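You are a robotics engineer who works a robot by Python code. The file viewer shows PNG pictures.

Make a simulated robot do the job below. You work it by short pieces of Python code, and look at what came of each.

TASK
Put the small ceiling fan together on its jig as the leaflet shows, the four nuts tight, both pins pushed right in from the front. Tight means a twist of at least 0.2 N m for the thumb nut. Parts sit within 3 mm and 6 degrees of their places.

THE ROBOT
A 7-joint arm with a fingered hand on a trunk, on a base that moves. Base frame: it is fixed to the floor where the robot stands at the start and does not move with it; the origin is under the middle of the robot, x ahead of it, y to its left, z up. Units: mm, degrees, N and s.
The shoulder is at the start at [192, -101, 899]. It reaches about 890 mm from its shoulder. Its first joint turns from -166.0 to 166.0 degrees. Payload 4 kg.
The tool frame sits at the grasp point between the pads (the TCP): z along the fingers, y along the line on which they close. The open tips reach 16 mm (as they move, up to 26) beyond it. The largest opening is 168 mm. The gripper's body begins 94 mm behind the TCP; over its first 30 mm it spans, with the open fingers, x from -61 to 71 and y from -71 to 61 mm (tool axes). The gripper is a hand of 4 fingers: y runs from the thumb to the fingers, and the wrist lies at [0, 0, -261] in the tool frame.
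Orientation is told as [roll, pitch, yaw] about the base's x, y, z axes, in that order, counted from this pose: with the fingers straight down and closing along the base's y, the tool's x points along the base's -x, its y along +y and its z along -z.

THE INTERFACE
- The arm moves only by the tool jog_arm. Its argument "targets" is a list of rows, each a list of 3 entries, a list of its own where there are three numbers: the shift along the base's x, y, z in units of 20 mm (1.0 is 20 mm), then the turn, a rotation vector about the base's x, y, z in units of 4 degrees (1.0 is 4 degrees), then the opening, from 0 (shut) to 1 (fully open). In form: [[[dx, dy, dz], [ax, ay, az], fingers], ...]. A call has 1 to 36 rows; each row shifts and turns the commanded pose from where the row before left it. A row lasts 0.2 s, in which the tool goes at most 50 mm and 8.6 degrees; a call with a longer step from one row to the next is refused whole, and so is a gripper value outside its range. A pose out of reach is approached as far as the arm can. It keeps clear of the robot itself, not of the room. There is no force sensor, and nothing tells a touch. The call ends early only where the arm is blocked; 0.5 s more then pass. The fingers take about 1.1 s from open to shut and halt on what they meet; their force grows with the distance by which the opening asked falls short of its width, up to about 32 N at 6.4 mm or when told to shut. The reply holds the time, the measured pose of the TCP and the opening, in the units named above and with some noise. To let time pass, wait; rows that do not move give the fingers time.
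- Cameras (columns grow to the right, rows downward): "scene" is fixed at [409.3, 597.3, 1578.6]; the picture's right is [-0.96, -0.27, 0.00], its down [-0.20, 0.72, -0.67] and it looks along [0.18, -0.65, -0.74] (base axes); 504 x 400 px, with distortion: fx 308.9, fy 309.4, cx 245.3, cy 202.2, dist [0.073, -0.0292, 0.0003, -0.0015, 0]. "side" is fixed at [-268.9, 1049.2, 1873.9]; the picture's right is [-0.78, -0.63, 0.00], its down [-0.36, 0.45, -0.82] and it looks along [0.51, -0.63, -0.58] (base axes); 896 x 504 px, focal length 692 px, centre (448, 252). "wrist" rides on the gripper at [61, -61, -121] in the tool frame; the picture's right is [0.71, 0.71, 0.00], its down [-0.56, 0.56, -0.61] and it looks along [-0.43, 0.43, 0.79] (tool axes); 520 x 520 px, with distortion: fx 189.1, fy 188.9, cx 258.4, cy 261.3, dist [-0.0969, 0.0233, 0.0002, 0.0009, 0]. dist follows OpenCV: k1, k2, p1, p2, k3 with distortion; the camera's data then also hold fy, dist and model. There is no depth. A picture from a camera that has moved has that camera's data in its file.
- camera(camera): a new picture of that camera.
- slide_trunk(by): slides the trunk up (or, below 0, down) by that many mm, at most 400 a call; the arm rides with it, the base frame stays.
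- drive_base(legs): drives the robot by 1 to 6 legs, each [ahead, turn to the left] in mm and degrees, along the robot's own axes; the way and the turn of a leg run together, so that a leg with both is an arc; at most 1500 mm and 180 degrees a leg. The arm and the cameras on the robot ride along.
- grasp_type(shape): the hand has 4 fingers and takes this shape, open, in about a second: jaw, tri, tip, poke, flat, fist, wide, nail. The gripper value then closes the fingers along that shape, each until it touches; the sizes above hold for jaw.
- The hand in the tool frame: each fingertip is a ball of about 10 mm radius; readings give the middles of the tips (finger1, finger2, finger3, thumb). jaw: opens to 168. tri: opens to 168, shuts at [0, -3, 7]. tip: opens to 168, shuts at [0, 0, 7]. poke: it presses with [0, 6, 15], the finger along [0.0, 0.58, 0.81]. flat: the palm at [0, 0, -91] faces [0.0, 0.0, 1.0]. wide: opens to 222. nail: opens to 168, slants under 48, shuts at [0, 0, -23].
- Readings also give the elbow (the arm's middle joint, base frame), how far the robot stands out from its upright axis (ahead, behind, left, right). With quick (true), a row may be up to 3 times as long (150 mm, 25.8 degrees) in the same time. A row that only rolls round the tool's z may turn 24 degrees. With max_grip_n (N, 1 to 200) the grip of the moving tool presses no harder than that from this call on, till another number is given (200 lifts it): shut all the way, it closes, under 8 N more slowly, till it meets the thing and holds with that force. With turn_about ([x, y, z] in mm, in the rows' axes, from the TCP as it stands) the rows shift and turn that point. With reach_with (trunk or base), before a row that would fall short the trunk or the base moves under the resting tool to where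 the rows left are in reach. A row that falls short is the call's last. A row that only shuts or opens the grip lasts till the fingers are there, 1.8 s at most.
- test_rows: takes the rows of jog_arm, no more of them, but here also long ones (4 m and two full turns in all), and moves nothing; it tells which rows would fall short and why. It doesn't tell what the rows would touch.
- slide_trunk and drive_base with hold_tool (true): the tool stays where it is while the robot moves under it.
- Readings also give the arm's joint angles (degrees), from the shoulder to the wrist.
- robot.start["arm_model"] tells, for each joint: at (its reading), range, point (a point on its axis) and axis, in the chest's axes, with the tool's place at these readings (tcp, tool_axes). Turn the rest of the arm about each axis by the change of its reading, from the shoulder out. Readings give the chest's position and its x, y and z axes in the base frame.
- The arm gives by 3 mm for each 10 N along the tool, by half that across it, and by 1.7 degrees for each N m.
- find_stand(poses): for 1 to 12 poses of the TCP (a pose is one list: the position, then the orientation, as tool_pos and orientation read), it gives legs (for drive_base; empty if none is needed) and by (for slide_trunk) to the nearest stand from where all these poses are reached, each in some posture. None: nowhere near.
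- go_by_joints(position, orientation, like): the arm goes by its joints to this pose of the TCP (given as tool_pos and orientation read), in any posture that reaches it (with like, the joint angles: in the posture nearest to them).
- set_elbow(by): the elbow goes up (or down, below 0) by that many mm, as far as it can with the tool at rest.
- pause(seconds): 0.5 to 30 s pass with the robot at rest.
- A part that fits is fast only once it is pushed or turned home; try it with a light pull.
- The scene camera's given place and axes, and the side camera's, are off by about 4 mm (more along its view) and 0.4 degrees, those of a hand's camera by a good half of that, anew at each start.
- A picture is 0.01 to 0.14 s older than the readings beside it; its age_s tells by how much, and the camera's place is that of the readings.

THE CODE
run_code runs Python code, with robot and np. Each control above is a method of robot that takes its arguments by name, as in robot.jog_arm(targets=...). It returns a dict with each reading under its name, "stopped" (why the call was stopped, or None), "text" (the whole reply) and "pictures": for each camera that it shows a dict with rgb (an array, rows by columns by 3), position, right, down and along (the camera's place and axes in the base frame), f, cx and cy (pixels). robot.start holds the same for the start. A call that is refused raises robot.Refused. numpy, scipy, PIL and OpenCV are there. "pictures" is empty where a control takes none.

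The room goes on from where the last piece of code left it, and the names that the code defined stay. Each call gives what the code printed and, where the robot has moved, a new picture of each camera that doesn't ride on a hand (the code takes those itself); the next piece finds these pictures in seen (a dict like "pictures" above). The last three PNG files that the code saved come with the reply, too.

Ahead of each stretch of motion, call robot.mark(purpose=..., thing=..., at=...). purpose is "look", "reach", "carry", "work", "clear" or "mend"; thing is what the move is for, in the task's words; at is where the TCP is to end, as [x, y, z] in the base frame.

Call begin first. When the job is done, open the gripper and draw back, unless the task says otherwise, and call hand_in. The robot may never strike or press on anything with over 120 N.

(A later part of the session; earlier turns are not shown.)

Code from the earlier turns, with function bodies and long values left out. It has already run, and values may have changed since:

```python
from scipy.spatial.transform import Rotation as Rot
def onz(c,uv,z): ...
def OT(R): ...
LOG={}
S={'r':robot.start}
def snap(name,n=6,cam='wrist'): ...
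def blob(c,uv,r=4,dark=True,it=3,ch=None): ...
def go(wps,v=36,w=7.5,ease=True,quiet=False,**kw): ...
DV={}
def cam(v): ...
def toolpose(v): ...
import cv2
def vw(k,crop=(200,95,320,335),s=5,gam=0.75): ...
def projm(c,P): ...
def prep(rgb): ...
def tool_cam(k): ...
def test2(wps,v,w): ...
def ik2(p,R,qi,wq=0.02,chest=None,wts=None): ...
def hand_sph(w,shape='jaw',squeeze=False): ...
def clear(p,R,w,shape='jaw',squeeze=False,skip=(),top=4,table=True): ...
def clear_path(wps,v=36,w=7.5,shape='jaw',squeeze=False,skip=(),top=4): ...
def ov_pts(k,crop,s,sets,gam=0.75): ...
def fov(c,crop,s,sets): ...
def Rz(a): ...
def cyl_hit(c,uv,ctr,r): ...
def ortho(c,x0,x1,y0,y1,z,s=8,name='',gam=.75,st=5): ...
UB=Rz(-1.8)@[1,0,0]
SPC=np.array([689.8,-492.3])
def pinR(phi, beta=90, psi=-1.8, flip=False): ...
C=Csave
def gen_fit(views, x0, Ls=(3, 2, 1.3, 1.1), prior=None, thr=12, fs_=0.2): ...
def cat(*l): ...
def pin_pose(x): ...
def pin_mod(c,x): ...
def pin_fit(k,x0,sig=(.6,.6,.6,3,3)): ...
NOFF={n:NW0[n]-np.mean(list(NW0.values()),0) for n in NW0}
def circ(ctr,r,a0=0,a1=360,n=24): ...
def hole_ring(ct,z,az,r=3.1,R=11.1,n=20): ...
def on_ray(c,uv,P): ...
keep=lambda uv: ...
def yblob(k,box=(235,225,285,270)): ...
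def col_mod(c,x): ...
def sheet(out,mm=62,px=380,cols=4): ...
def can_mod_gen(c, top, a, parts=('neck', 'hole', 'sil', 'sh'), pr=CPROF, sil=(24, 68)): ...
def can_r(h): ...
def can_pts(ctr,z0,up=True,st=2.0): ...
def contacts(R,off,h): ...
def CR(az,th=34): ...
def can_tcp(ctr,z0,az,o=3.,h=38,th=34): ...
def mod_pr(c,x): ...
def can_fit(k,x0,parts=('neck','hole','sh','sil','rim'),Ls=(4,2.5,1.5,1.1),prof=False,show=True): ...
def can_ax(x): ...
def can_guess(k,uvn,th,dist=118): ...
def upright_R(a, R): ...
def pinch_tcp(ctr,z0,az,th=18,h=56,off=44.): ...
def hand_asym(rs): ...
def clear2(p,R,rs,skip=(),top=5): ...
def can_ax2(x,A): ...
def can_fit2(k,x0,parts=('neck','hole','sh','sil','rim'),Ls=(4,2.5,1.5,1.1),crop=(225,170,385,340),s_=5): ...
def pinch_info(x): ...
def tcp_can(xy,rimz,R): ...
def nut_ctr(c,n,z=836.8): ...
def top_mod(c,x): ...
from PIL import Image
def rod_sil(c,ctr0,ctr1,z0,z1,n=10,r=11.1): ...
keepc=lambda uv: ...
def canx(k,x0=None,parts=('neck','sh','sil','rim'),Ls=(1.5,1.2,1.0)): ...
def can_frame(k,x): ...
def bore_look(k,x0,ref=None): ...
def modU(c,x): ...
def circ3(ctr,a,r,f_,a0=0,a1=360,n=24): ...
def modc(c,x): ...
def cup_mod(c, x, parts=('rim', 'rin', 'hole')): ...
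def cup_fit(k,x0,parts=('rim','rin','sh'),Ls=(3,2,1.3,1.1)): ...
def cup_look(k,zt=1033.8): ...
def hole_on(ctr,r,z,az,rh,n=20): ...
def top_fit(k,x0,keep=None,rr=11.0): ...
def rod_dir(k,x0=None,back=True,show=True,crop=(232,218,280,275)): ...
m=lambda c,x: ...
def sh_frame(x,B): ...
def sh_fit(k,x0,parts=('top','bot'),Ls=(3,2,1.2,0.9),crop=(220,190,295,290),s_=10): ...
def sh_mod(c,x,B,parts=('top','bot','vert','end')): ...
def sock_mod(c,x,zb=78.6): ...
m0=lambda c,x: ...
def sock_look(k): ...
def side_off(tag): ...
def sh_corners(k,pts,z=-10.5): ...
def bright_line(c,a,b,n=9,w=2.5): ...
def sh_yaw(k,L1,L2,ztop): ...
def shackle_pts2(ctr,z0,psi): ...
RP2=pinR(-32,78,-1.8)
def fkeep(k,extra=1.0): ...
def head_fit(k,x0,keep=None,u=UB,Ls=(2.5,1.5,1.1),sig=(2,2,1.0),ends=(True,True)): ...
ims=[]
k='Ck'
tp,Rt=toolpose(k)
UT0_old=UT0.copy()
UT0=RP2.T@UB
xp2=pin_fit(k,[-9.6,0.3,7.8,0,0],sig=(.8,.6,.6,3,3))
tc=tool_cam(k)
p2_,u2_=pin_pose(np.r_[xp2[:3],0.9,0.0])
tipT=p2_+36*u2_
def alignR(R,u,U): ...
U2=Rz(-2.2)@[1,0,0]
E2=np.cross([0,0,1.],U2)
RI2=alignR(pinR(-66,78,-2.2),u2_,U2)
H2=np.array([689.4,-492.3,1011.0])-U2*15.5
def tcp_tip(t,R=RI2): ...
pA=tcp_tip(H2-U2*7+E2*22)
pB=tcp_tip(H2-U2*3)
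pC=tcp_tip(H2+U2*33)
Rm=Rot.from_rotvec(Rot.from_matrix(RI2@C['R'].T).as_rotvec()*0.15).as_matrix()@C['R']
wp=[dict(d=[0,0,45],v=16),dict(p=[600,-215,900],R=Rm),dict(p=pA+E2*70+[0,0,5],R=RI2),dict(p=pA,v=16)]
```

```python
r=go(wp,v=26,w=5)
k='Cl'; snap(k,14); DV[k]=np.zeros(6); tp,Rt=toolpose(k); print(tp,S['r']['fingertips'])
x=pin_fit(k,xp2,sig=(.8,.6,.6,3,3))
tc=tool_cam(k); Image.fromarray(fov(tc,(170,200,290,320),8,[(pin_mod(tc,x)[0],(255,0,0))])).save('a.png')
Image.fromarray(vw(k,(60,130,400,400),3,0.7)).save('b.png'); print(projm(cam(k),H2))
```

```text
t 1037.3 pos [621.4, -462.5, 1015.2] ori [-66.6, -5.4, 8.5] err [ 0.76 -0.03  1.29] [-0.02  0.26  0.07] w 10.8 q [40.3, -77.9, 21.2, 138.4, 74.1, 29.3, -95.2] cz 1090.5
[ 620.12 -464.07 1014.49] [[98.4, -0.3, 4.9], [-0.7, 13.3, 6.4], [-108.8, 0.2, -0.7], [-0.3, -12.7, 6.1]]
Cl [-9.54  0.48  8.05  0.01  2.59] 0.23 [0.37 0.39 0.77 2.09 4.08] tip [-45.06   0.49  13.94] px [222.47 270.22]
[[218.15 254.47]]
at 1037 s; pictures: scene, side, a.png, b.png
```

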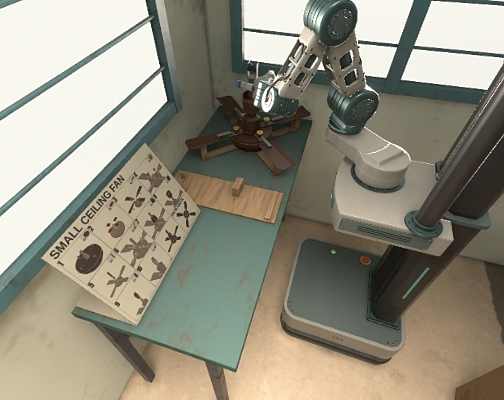

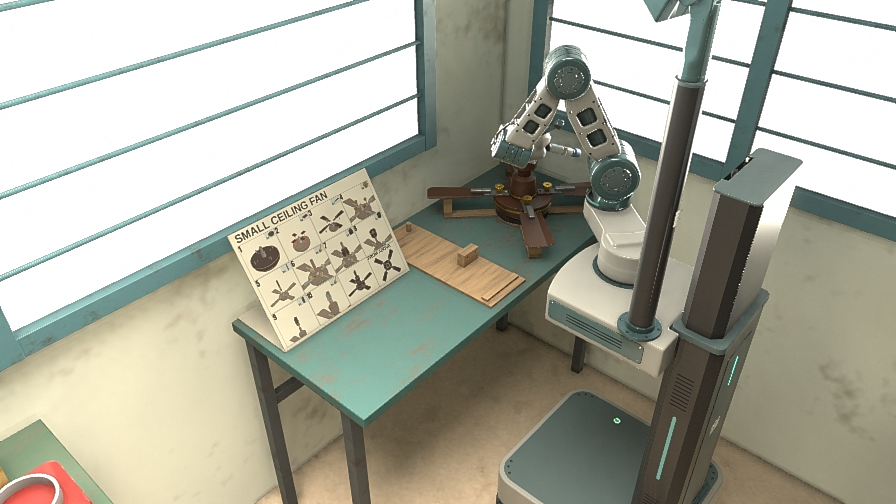

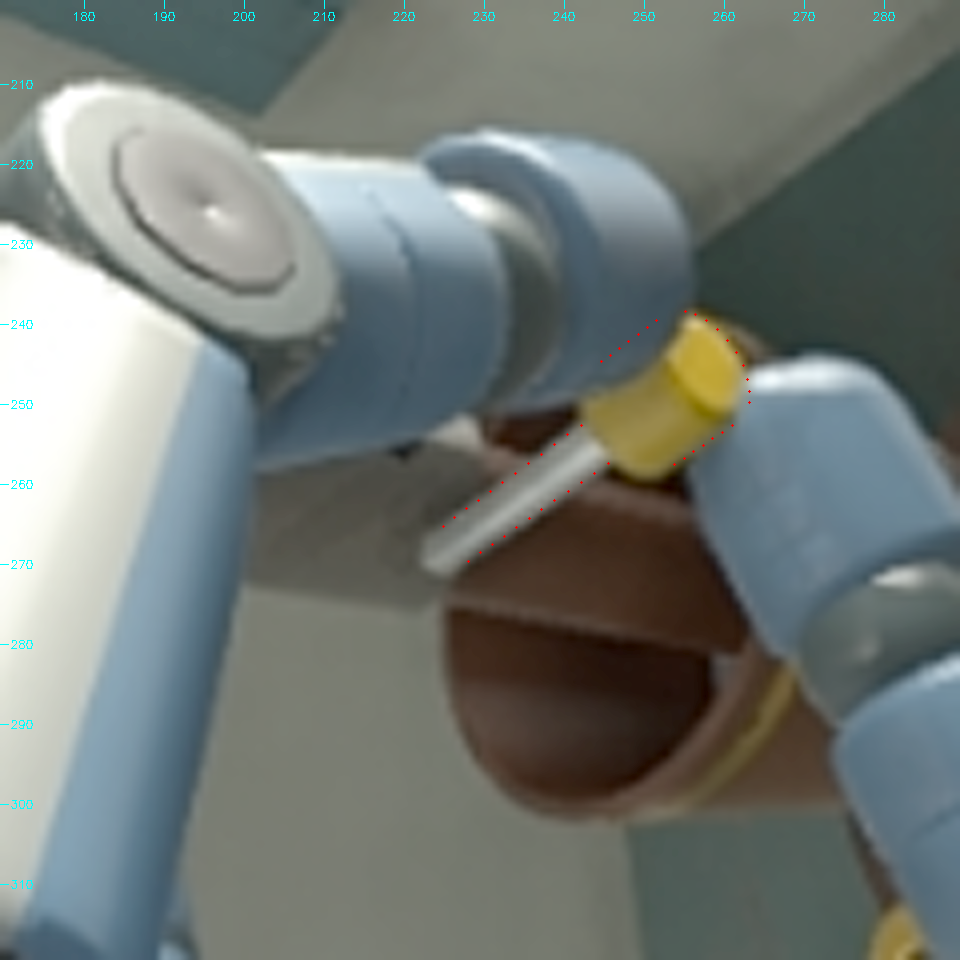

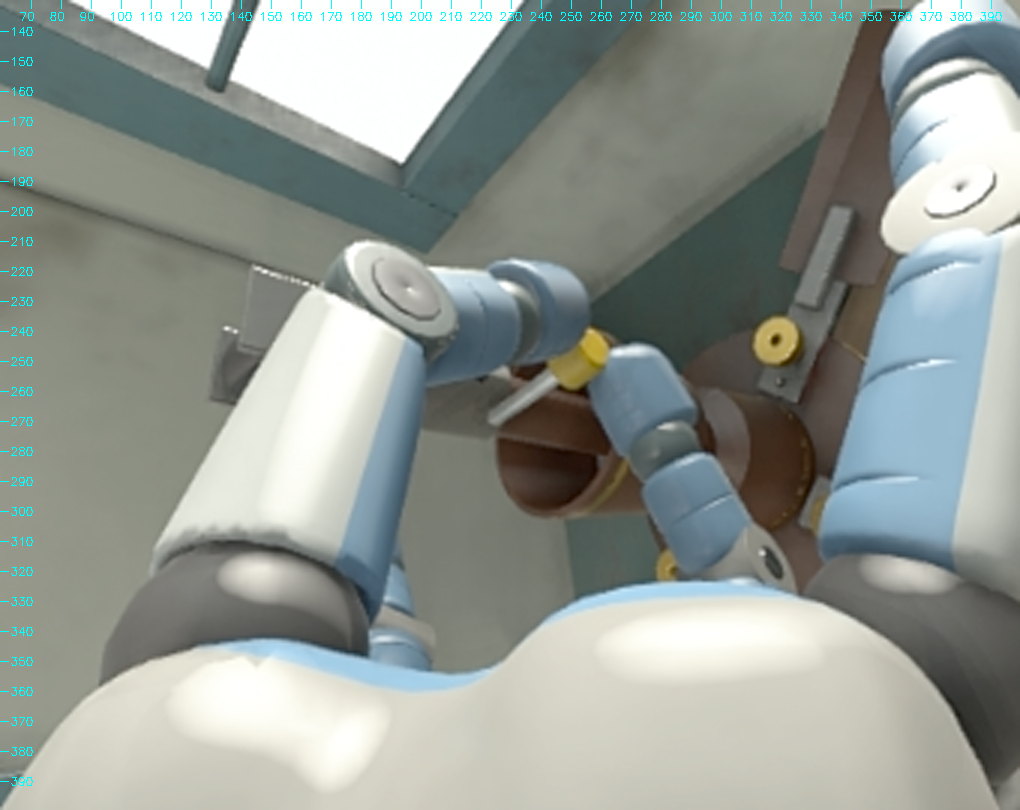

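```python
def rect(c,x0,x1,y0,y1,z,s):
    X,Y=np.meshgrid(np.arange(x0,x1,1/s),np.arange(y0,y1,1/s)); W=np.c_[X.ravel(),Y.ravel(),np.full(X.size,z)]
    uv=projm(c,W).astype('float32'); g=cv2.cvtColor(c['rgb'],cv2.COLOR_RGB2GRAY).astype('float32')
    return cv2.remap(g,uv[:,0].reshape(X.shape),uv[:,1].reshape(X.shape),cv2.INTER_CUBIC)
A=rect(cam('Cj'),470,720,-240,-50,747.5,2); B=rect(cam('Ck'),470,720,-240,-50,747.5,2)
Image.fromarray(np.clip(np.hstack([A,B])[::-1],0,255).astype('uint8')).resize((1600,608)).save('a.png')
for k in ['Cj','Ck']:
    c=cam(k); tp,Rt=toolpose(k); print(k,tp,LOG[k]['read']['tool_pos'],OT(Rt))
tc=tool_cam('Ck'); uvh=blob(tc,np.array([219.3,272.3]),3.5,it=4); print(uvh)
Image.fromarray(np.hstack([vw('Ci',(205,190,285,300),8,.7),vw('Ck',(195,190,275,300),8,.7)])).save('b.png')
```

```text
Cj [ 634.02 -161.03  781.37] [634.9, -161.6, 783.2] [-32.36 -10.02   4.52]
Ck [ 591.26 -161.8   783.13] [592.1, -161.2, 782.5] [-32.33 -10.14   4.48]
[219.15 272.67]
at 1037 s; pictures: a.png, b.png
```

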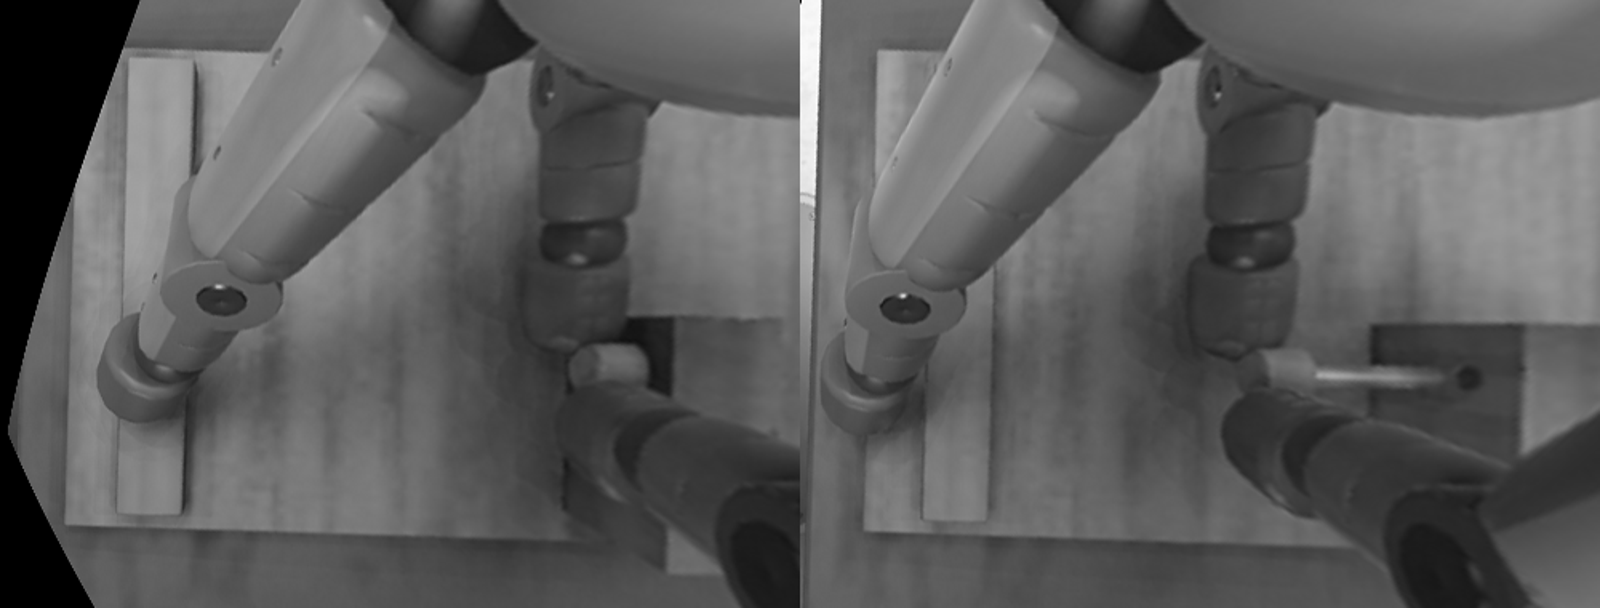

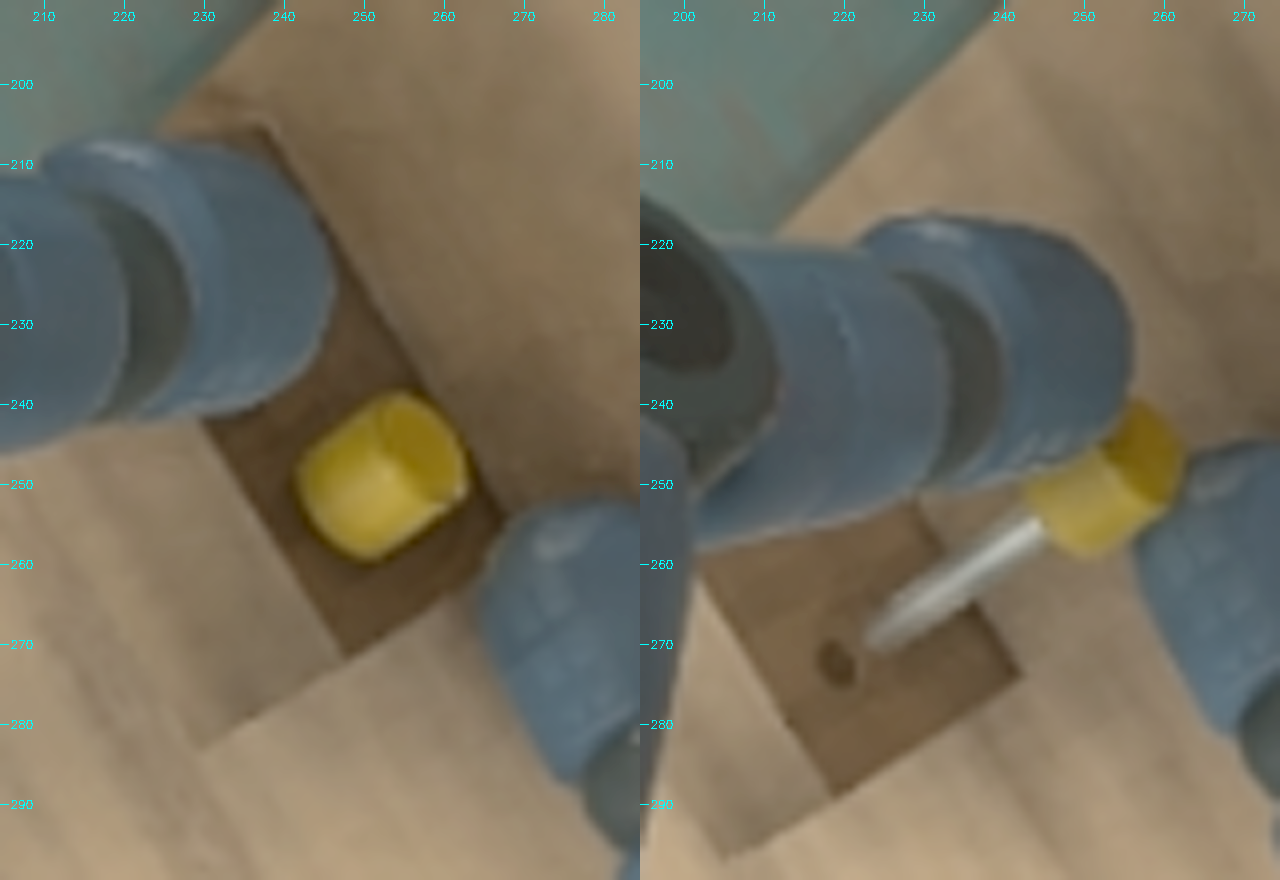

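```python
tc=tool_cam('Cl'); print(projm(tc,np.array([-51.1,1.6,16.3])))
tipT=onz(tc,[222.8,270.1],14.7); p2_=np.array([-9.55,0.45,7.9]); u2_=(tipT-p2_)/np.linalg.norm(tipT-p2_); print(tipT,u2_,np.linalg.norm(tipT-p2_))
RI2=alignR(pinR(-66,78,-2.2),u2_,U2); print(OT(RI2))
tp,Rt=toolpose('Cl'); c=cam('Cl'); hp=on_ray(c,[219.7,255.3],H2); print('hole in this picture',hp,hp-H2)
d=tcp_tip(hp-U2*6.5,RI2)-tp; print(d)
r=go(dict(d=d,R=RI2),v=9,ease=True)
k='Cm'; snap(k,16); DV[k]=np.zeros(6); tp,Rt=toolpose(k); print(tp,S['r']['fingertips'])
Image.fromarray(vw(k,(195,245,255,305),16,0.6)).save('a.png'); Image.fromarray(vw(k,(110,190,360,360),4,0.7)).save('b.png')
```

```text
[[219.87 272.58]]
[-45.31   0.94  14.7 ] [-0.98  0.01  0.19] 36.406049288405654
[-66.5   -5.05   7.35]
hole in this picture [ 673.46 -490.85 1009.5 ] [-0.45  0.85 -1.5 ]
[ -0.19 -19.38  -2.28]
t 1038.6 pos [621.3, -481.6, 1013.7] ori [-66.6, -4.8, 7.6] err [0.85 0.24 2.07] [-0.13  0.24  0.24] w 10.8 q [41.6, -75.5, 22.0, 137.5, 73.6, 27.0, -96.7] cz 1090.5
[ 620.88 -480.83 1012.77] [[98.4, -0.3, 4.9], [-0.7, 13.3, 6.4], [-108.8, 0.2, -0.7], [-0.3, -12.7, 6.1]]
at 1039 s; pictures: scene, side, a.png, b.png
```

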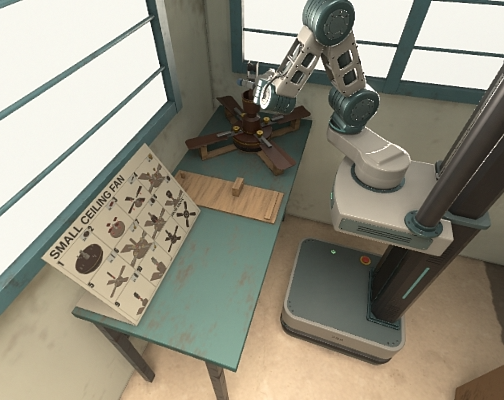

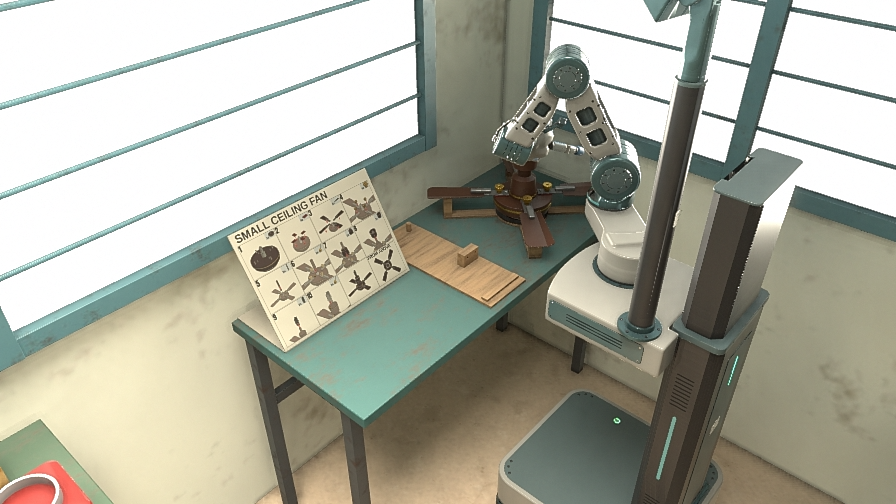

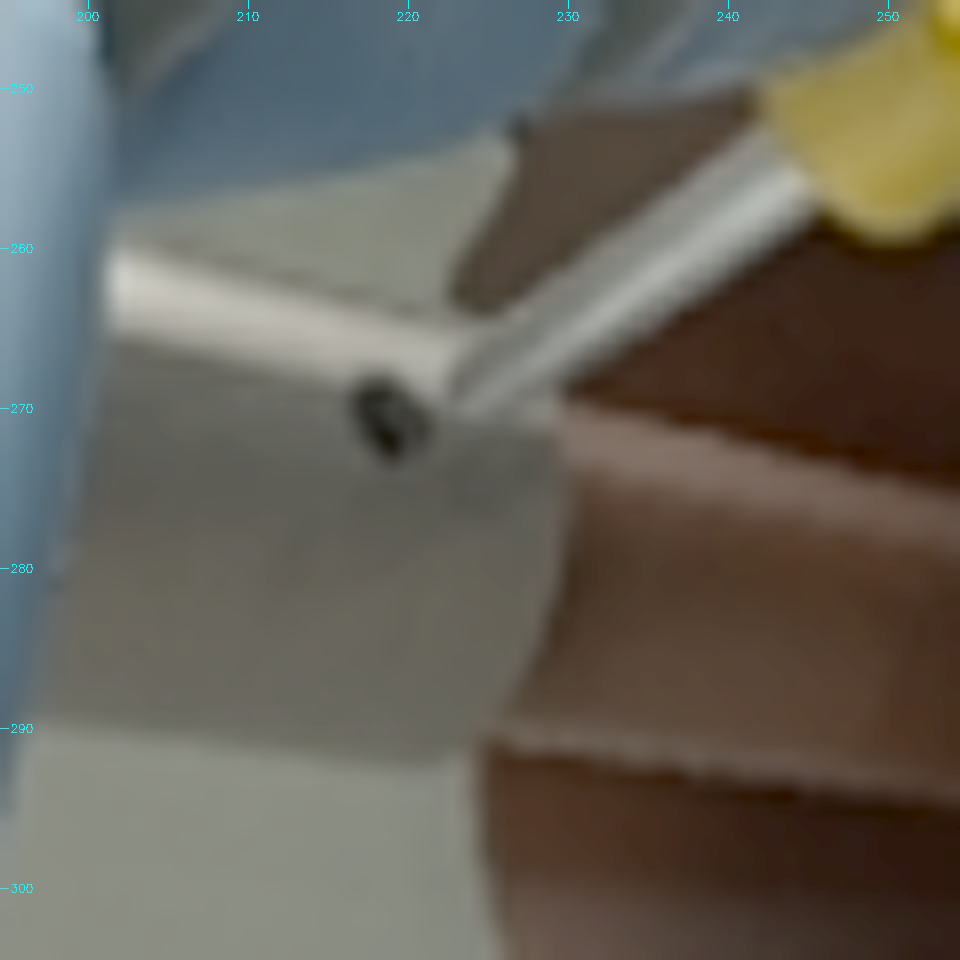

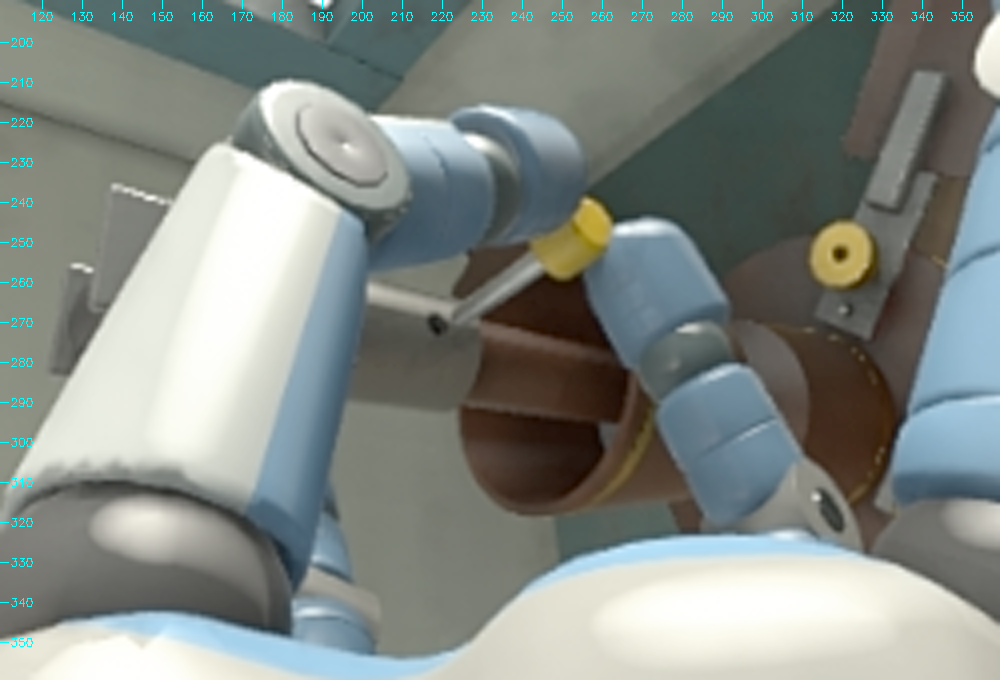

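```python
Z=np.array([0,0,1.])
def occl(k):
    c=tool_cam(k); rs=np.linalg.norm(np.array(LOG[k]['read']['fingertips'])[:,:2],axis=1); Sx,N=hand_sph(8,'tip',True); N=np.array(N); m=np.isin(N,['f2','th'])
    Q=projm(c,Sx[m,:3]); RR=189*(Sx[m,3]+2)/((Sx[m,:3]-c['position'])@c['along'])+1.5
    Pp=np.array([p2_+u2_*l for l in np.arange(-12,37,2.)]); Qp=projm(c,Pp); Rp=np.where(np.arange(-12,37,2.)<1,11,4.2); Q=np.vstack([Q,Qp]); RR=np.r_[RR,Rp]
    return lambda uv:((np.linalg.norm(uv[:,None]-Q[None],axis=2)>RR[None]).all(1)&(uv[:,1]<321)).astype(float)
def up_mod(c,x,parts=('nut','cup','rod','sock','hole')):
    # x: t(3), shackle offset(2), sock bottom z, hole z, hole az
    t=np.array(x[:3]); o=np.r_[SPC,0]+t; so=o+np.r_[x[3:5],0]; f=c['position']-o; l=[]
    if 'nut' in parts:
        q=o+np.r_[NOFF['NR'],836.8]; l.append(circ3(q,Z,12.95,c['position']-q,80,280,14)); l.append(circ(q,3.3,0,360,8))
    if 'cup' in parts:
        oc=o+np.r_[x[3:5]*0.6,964.6]; l.append(circ3(oc,Z,41,f,75,285,30)); l.append(circ3(oc,Z,38,f,-75,75,14))
    if 'rod' in parts: l.append(rod_sil(c,so[:2],so[:2],960+t[2],990+t[2],8,11.5))
    if 'sock' in parts:
        l.append(rod_sil(c,so[:2],so[:2],1001+t[2],1022+t[2],7,15.5)); l.append(circ3(so+[0,0,x[5]],Z,15.3,f,-55,55,12))
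    if 'hole' in parts: l.append(hole_ring(so[:2],x[6]+t[2],x[7],2.9,15.5,14))
    return cat(*l)
def up_fit(k,x0,parts=('nut','cup','rod','sock','hole'),Ls=(2.5,1.6,1.1)):
    c=cam(k); pr=np.array([0,0,0,-0.4,0,997.8,1011,177.8]); sg=np.array([1.2,1.2,1.2,0.8,0.8,1.0,0.7,4.])
    x,s,sd=gen_fit([(c,prep(c['rgb']),lambda c,x:up_mod(c,x,parts),occl(k))],x0,Ls=Ls,prior=(pr,sg/3))
    so=np.r_[SPC,0]+x[:3]+np.r_[x[3:5],0]; H=so+np.r_[15.5*np.cos(np.radians(x[7])),15.5*np.sin(np.radians(x[7])),x[6]]
    tp,Rt=toolpose(k); tip=tp+Rt@tipT; dd=H-tip
    print(k,x,s,'sd',sd,'\n hole',H,'tip',tip,'along %.2f left %.2f up %.2f'%(dd@U2,dd@E2,dd[2]),'ray',(H-c['position'])/np.linalg.norm(H-c['position']))
    return x,H,up_mod(c,x,parts)[0]
xu,Hh,P=up_fit('Cm',[0,1.5,-0.5,-0.4,0,997.8,1011,177.8])
kk=occl('Cm')(projm(cam('Cm'),P))>0
Image.fromarray(ov_pts('Cm',(195,235,340,330),8,[(P[kk],(0,255,0)),(P[~kk],(255,0,0))],0.6)).save('a.png')
xu1,H1,P=up_fit('Cl',[0,0.5,-1,-0.4,0,997.8,1011,177.8],('nut','cup','rod','sock'))
```

```text
Cm [   1.43    0.13   -1.03   -0.08    0.71  996.77 1009.9   180.47] 0.31 sd [0.25 0.23 0.38 0.44 0.3  0.29 0.29 0.91] 
 hole [ 675.64 -491.58 1008.87] tip [ 667.94 -487.79 1010.08] along 7.84 left -3.49 up -1.21 ray [ 0.71 -0.47 -0.52]
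Cl [  -0.29   -0.46   -0.64   -0.62    0.14  996.2  1011.    177.8 ] 0.32 sd [0.29 0.29 0.42 0.51 0.35 0.49 0.5  2.85] 
 hole [ 673.4  -492.02 1010.36] tip [ 667.32 -470.2  1012.17] along 6.92 left -21.58 up -1.81 ray [ 0.69 -0.53 -0.5 ]
at 1039 s; pictures: a.png
```

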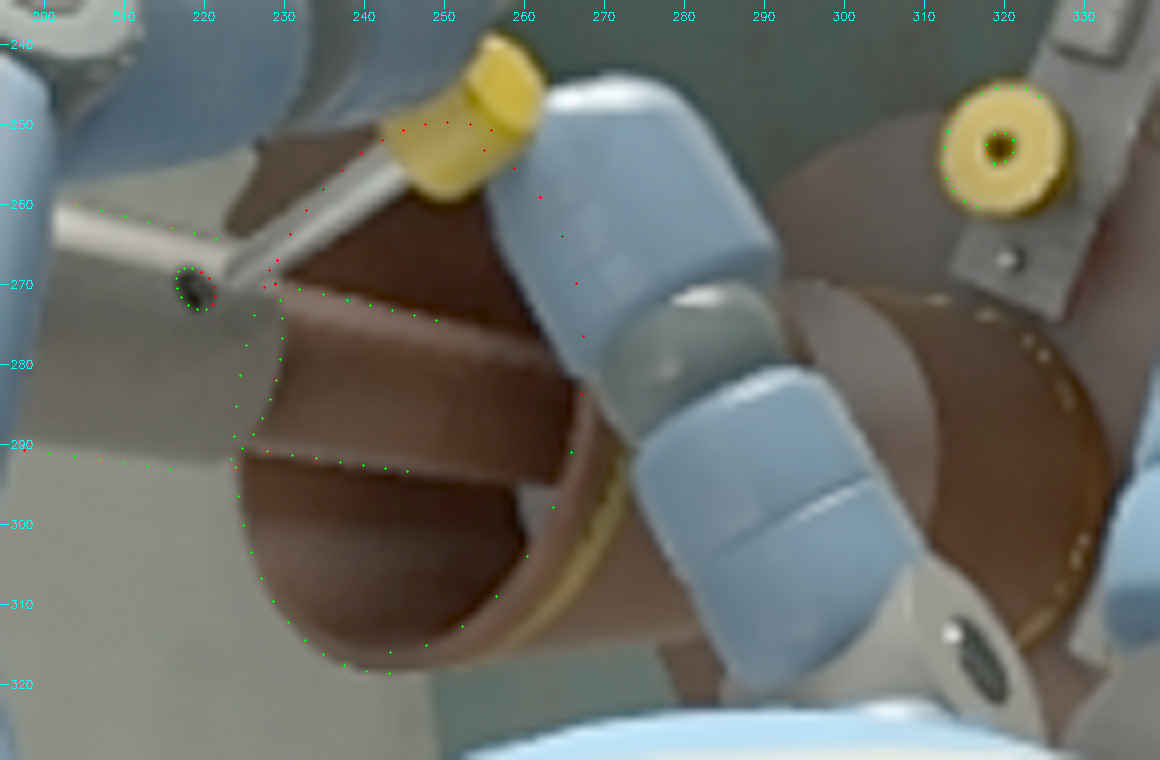

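```python
r=go([dict(d=-E2*2.9+[0,0,-0.8]+U2*1.5,n=1),dict(d=U2*2.5,n=1)],v=5,ease=False)
k='Cn'; snap(k,16); DV[k]=np.zeros(6); print(S['r']['fingertips'],yblob(k),yblob('Cm'))
xu,Hh,P=up_fit(k,xu,('nut','cup','rod','sock'))
tc=tool_cam(k); line=np.array([tipT+u2_*l for l in (0,2,4,6)])
Image.fromarray(fov(tc,(205,255,240,285),26,[(line,(255,0,0))])).save('a.png')
c=cam(k); so=np.r_[SPC,0]+xu[:3]+np.r_[xu[3:5],0]; uv=blob(c,projm(c,Hh)[0],3.0,it=4); print(uv,cyl_hit(c,uv,so[:2],15.5), projm(c,Hh))
```

```text
t 1039.5 pos [623.8, -484.2, 1011.3] ori [-66.6, -4.8, 7.6] err [-0.54  0.7   0.47] [-0.13  0.24  0.24] w 10.8 q [41.8, -74.5, 22.6, 136.7, 73.5, 26.1, -97.3] cz 1090.5
[[98.4, -0.3, 4.9], [-0.7, 13.3, 6.4], [-108.8, 0.2, -0.7], [-0.3, -12.7, 6.1]] [253.43 249.72 235.89] [253.42 249.73 236.16]
Cn [  -0.01   -0.01   -0.79    0.13    0.46  996.5  1011.    177.8 ] 0.31 sd [0.24 0.22 0.35 0.49 0.3  0.3  0.49 2.79] 
 hole [ 674.43 -491.25 1010.21] tip [ 670.51 -491.9  1008.89] along 3.90 left 0.80 up 1.32 ray [ 0.71 -0.46 -0.53]
[220.39 272.65] (np.float64(177.11460115044432), np.float64(1009.0725759552331)) [[219.38 272.26]]
at 1040 s; pictures: scene, side, a.png
```

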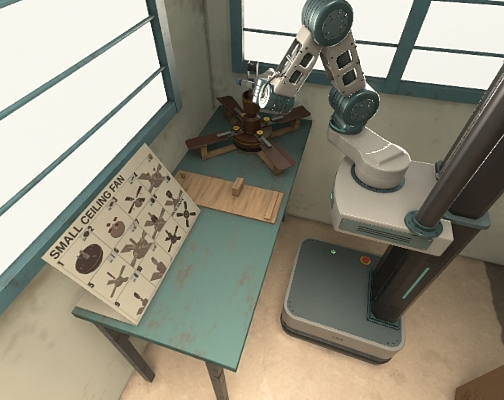

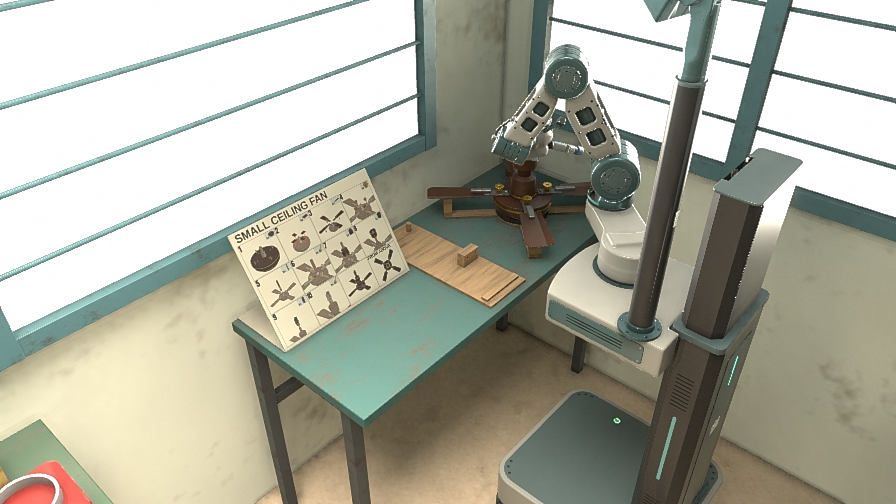

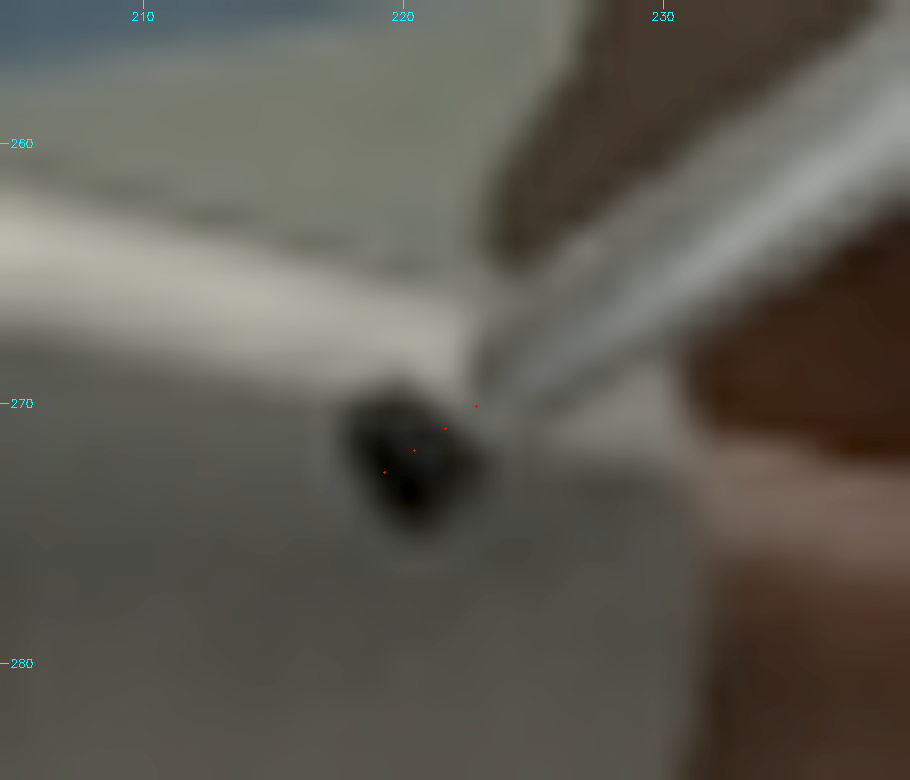

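```python
robot.mark(purpose='work',thing='pin',at=(C['p']+U2*39.5).tolist())
def push_look(k,crop=(205,235,270,295),s_=14,parts=('nut','cup','rod','sock')):
    global xu
    snap(k,12); DV[k]=np.zeros(6); print('tips',S['r']['fingertips'][1],S['r']['fingertips'][3],'head',yblob(k),'(free 253.43 249.72)')
    xu,Hh,P=up_fit(k,xu,parts)
    tc=tool_cam(k); line=np.array([p2_+u2_*l for l in np.arange(0,37,4.)]); tp,Rt=toolpose(k)
    Image.fromarray(fov(tc,crop,s_,[(line,(255,0,0)),((Hh+[0,0,-1.2]-tp)[None]@Rt,(0,255,0))])).save('a.png')
r=go([dict(d=E2*0.4+[0,0,0.1]+U2*2.5,n=1),dict(d=U2*4.7,n=2)],v=5,ease=False)
push_look('Co')
```

```text
t 1040.6 pos [631.8, -484.4, 1010.7] ori [-66.6, -4.8, 7.6] err [ 0.25  0.37 -0.23] [-0.13  0.24  0.24] w 10.8 q [41.4, -73.2, 23.7, 135.0, 73.6, 25.4, -98.2] cz 1090.5
tips [-0.7, 13.3, 6.4] [-0.3, -12.7, 6.1] head [253.47 249.75 235.42] (free 253.43 249.72)
Co [   0.88    0.21   -2.08    2.31    0.87  998.99 1011.    177.8 ] 0.44 sd [0.35 0.34 0.62 0.88 0.47 0.47 0.69 3.96] 
 hole [ 677.5  -490.62 1008.92] tip [ 678.86 -491.09 1007.77] along -1.38 left 0.42 up 1.15 ray [ 0.7  -0.47 -0.54]
at 1041 s; pictures: scene, side, a.png
```

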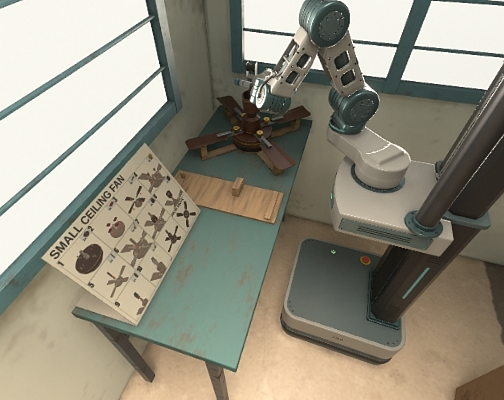

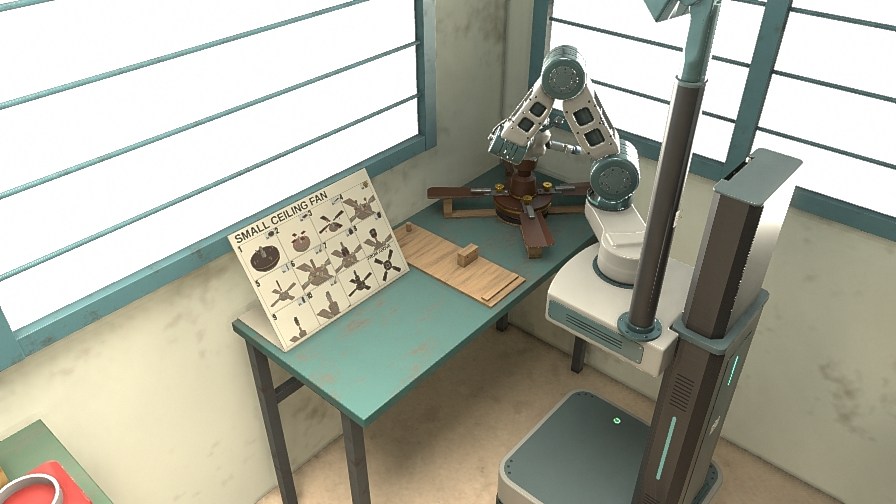

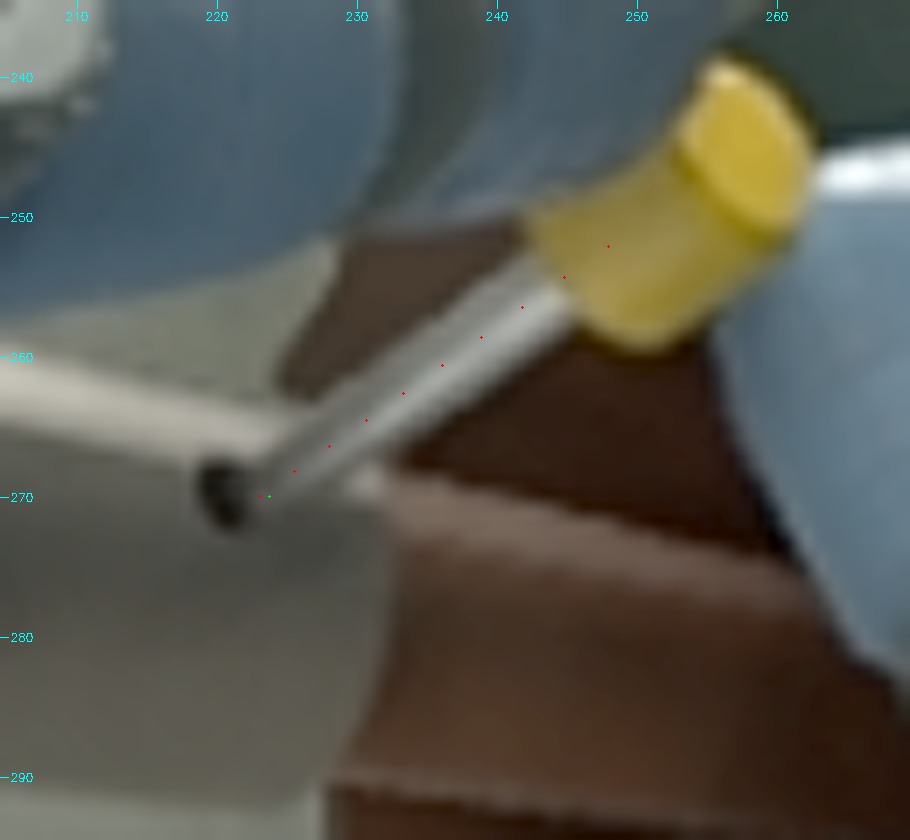

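```python
c=cam('Co'); J=np.array([projm(c,Hh+v)[0]-projm(c,Hh)[0] for v in (U2,E2,Z)]); print(J)
for tp_ in ([222.8,270.1],[223.5,269.6]): print(np.linalg.solve(J[1:].T,np.array(tp_)-[221.4,269.8]))
r=go([dict(d=-U2*4.5,n=1),dict(d=[0,0,1.9],n=1)],v=5,ease=False)
push_look('Cp',(205,255,240,285),26)
```

```text
[[-0.62  0.45]
 [ 0.09  0.96]
 [-0.9  -0.21]]
[-0.04 -1.57]
[-0.75 -2.42]
t 1041.5 pos [626.9, -484.5, 1012.8] ori [-66.6, -4.8, 7.6] err [-0.15  0.1  -0.03] [-0.13  0.24  0.24] w 10.8 q [41.6, -73.9, 22.5, 136.2, 73.7, 25.8, -98.0] cz 1090.5
tips [-0.7, 13.3, 6.4] [-0.3, -12.7, 6.1] head [253.43 249.73 237.22] (free 253.43 249.72)
Cp [  -0.83    0.16    0.24    0.03    0.58  997.57 1011.    177.8 ] 0.43 sd [0.33 0.31 0.49 0.66 0.43 0.39 0.67 3.85] 
 hole [ 673.51 -490.97 1011.24] tip [ 672.2  -492.43 1011.67] along 1.26 left 1.51 up -0.42 ray [ 0.71 -0.46 -0.54]
at 1042 s; pictures: scene, side, a.png
```

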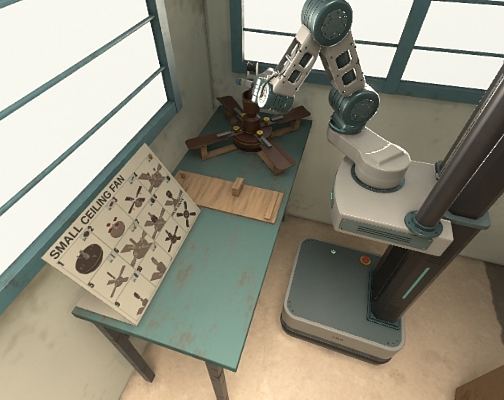

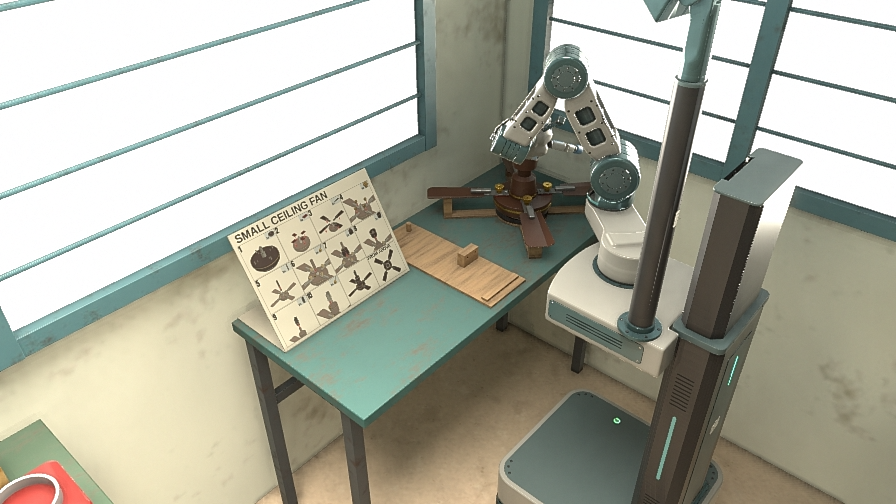

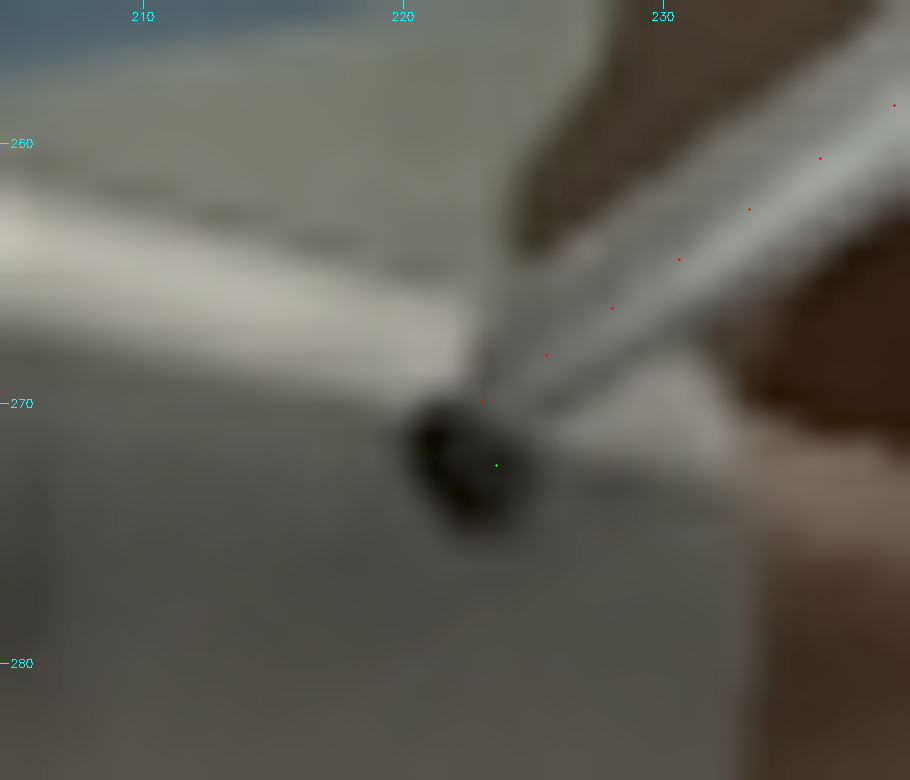

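```python
r=go([dict(d=E2*1.6+[0,0,-0.6]+U2*1.0,n=1)],v=5,ease=False)
push_look('Cq',(205,255,240,285),26)
```

```text
t 1042.1 pos [628.4, -483.4, 1012.3] ori [-66.6, -4.8, 7.6] err [ 0.29 -0.36  0.07] [-0.13  0.24  0.24] w 10.8 q [41.3, -73.7, 22.8, 135.8, 73.8, 25.9, -98.2] cz 1090.5
tips [-0.7, 13.3, 6.4] [-0.3, -12.7, 6.1] head [253.43 249.75 236.56] (free 253.43 249.72)
Cq [   1.02    0.89   -1.71    0.3     0.27  997.32 1011.    177.8 ] 0.4 sd [0.3  0.29 0.48 0.66 0.38 0.38 0.62 3.52] 
 hole [ 675.63 -490.54 1009.29] tip [ 676.15 -489.96 1009.43] along -0.50 left -0.61 up -0.14 ray [ 0.7  -0.47 -0.54]
at 1042 s; pictures: scene, side, a.png
```

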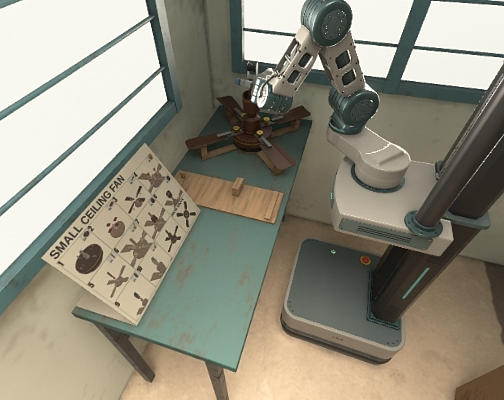

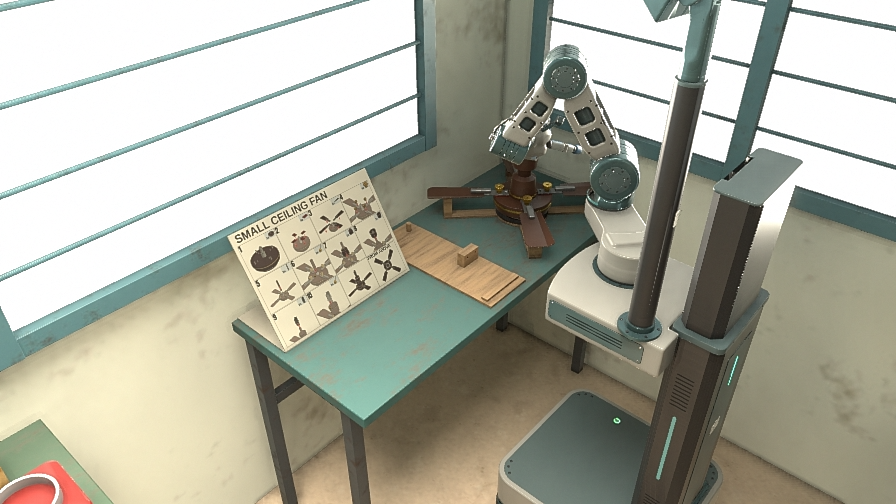

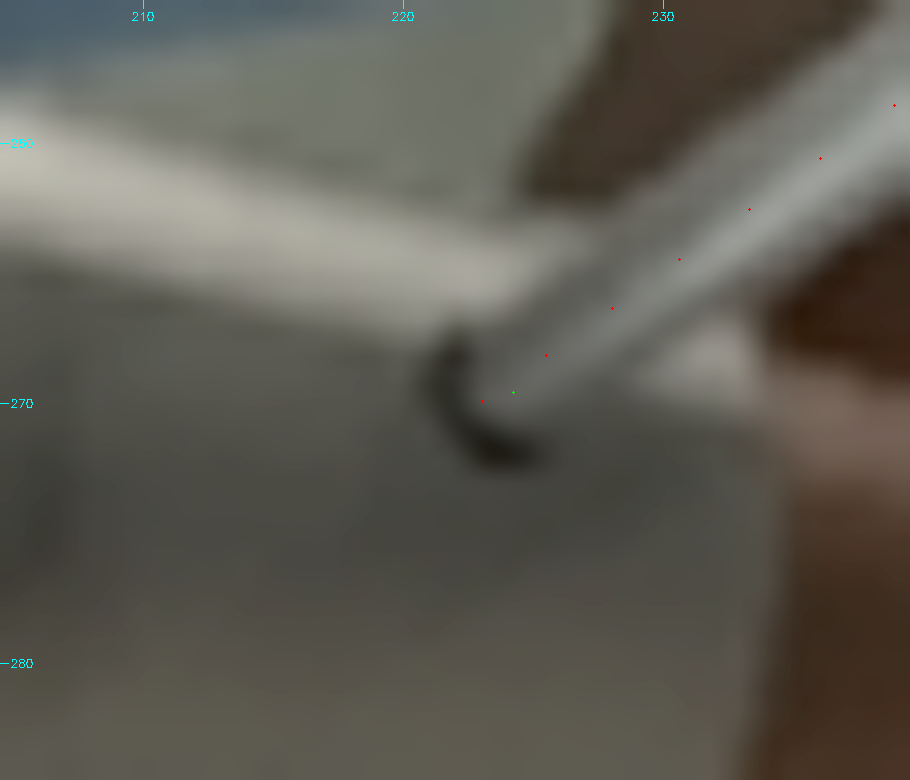

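```python
r=go([dict(d=U2*5,n=2)],v=5,ease=False)
push_look('Cr')
```

```text
t 1042.8 pos [633.1, -483.8, 1011.0] ori [-66.6, -4.8, 7.6] err [-0.01 -0.57 -1.23] [-0.13  0.24  0.24] w 10.6 q [41.1, -72.8, 23.3, 134.8, 73.8, 25.5, -98.9] cz 1090.5
tips [-0.2, 13.0, 6.0] [-0.3, -13.9, 6.6] head [252.92 249.22 240.68] (free 253.43 249.72)
Cr [   0.27    0.31   -0.96    0.05    0.26  997.39 1011.    177.8 ] 0.42 sd [0.31 0.3  0.49 0.66 0.4  0.44 0.65 3.71] 
 hole [ 674.63 -491.13 1010.04] tip [ 679.39 -491.57 1009.98] along -4.77 left 0.26 up 0.06 ray [ 0.69 -0.47 -0.55]
at 1043 s; pictures: scene, side, a.png
```

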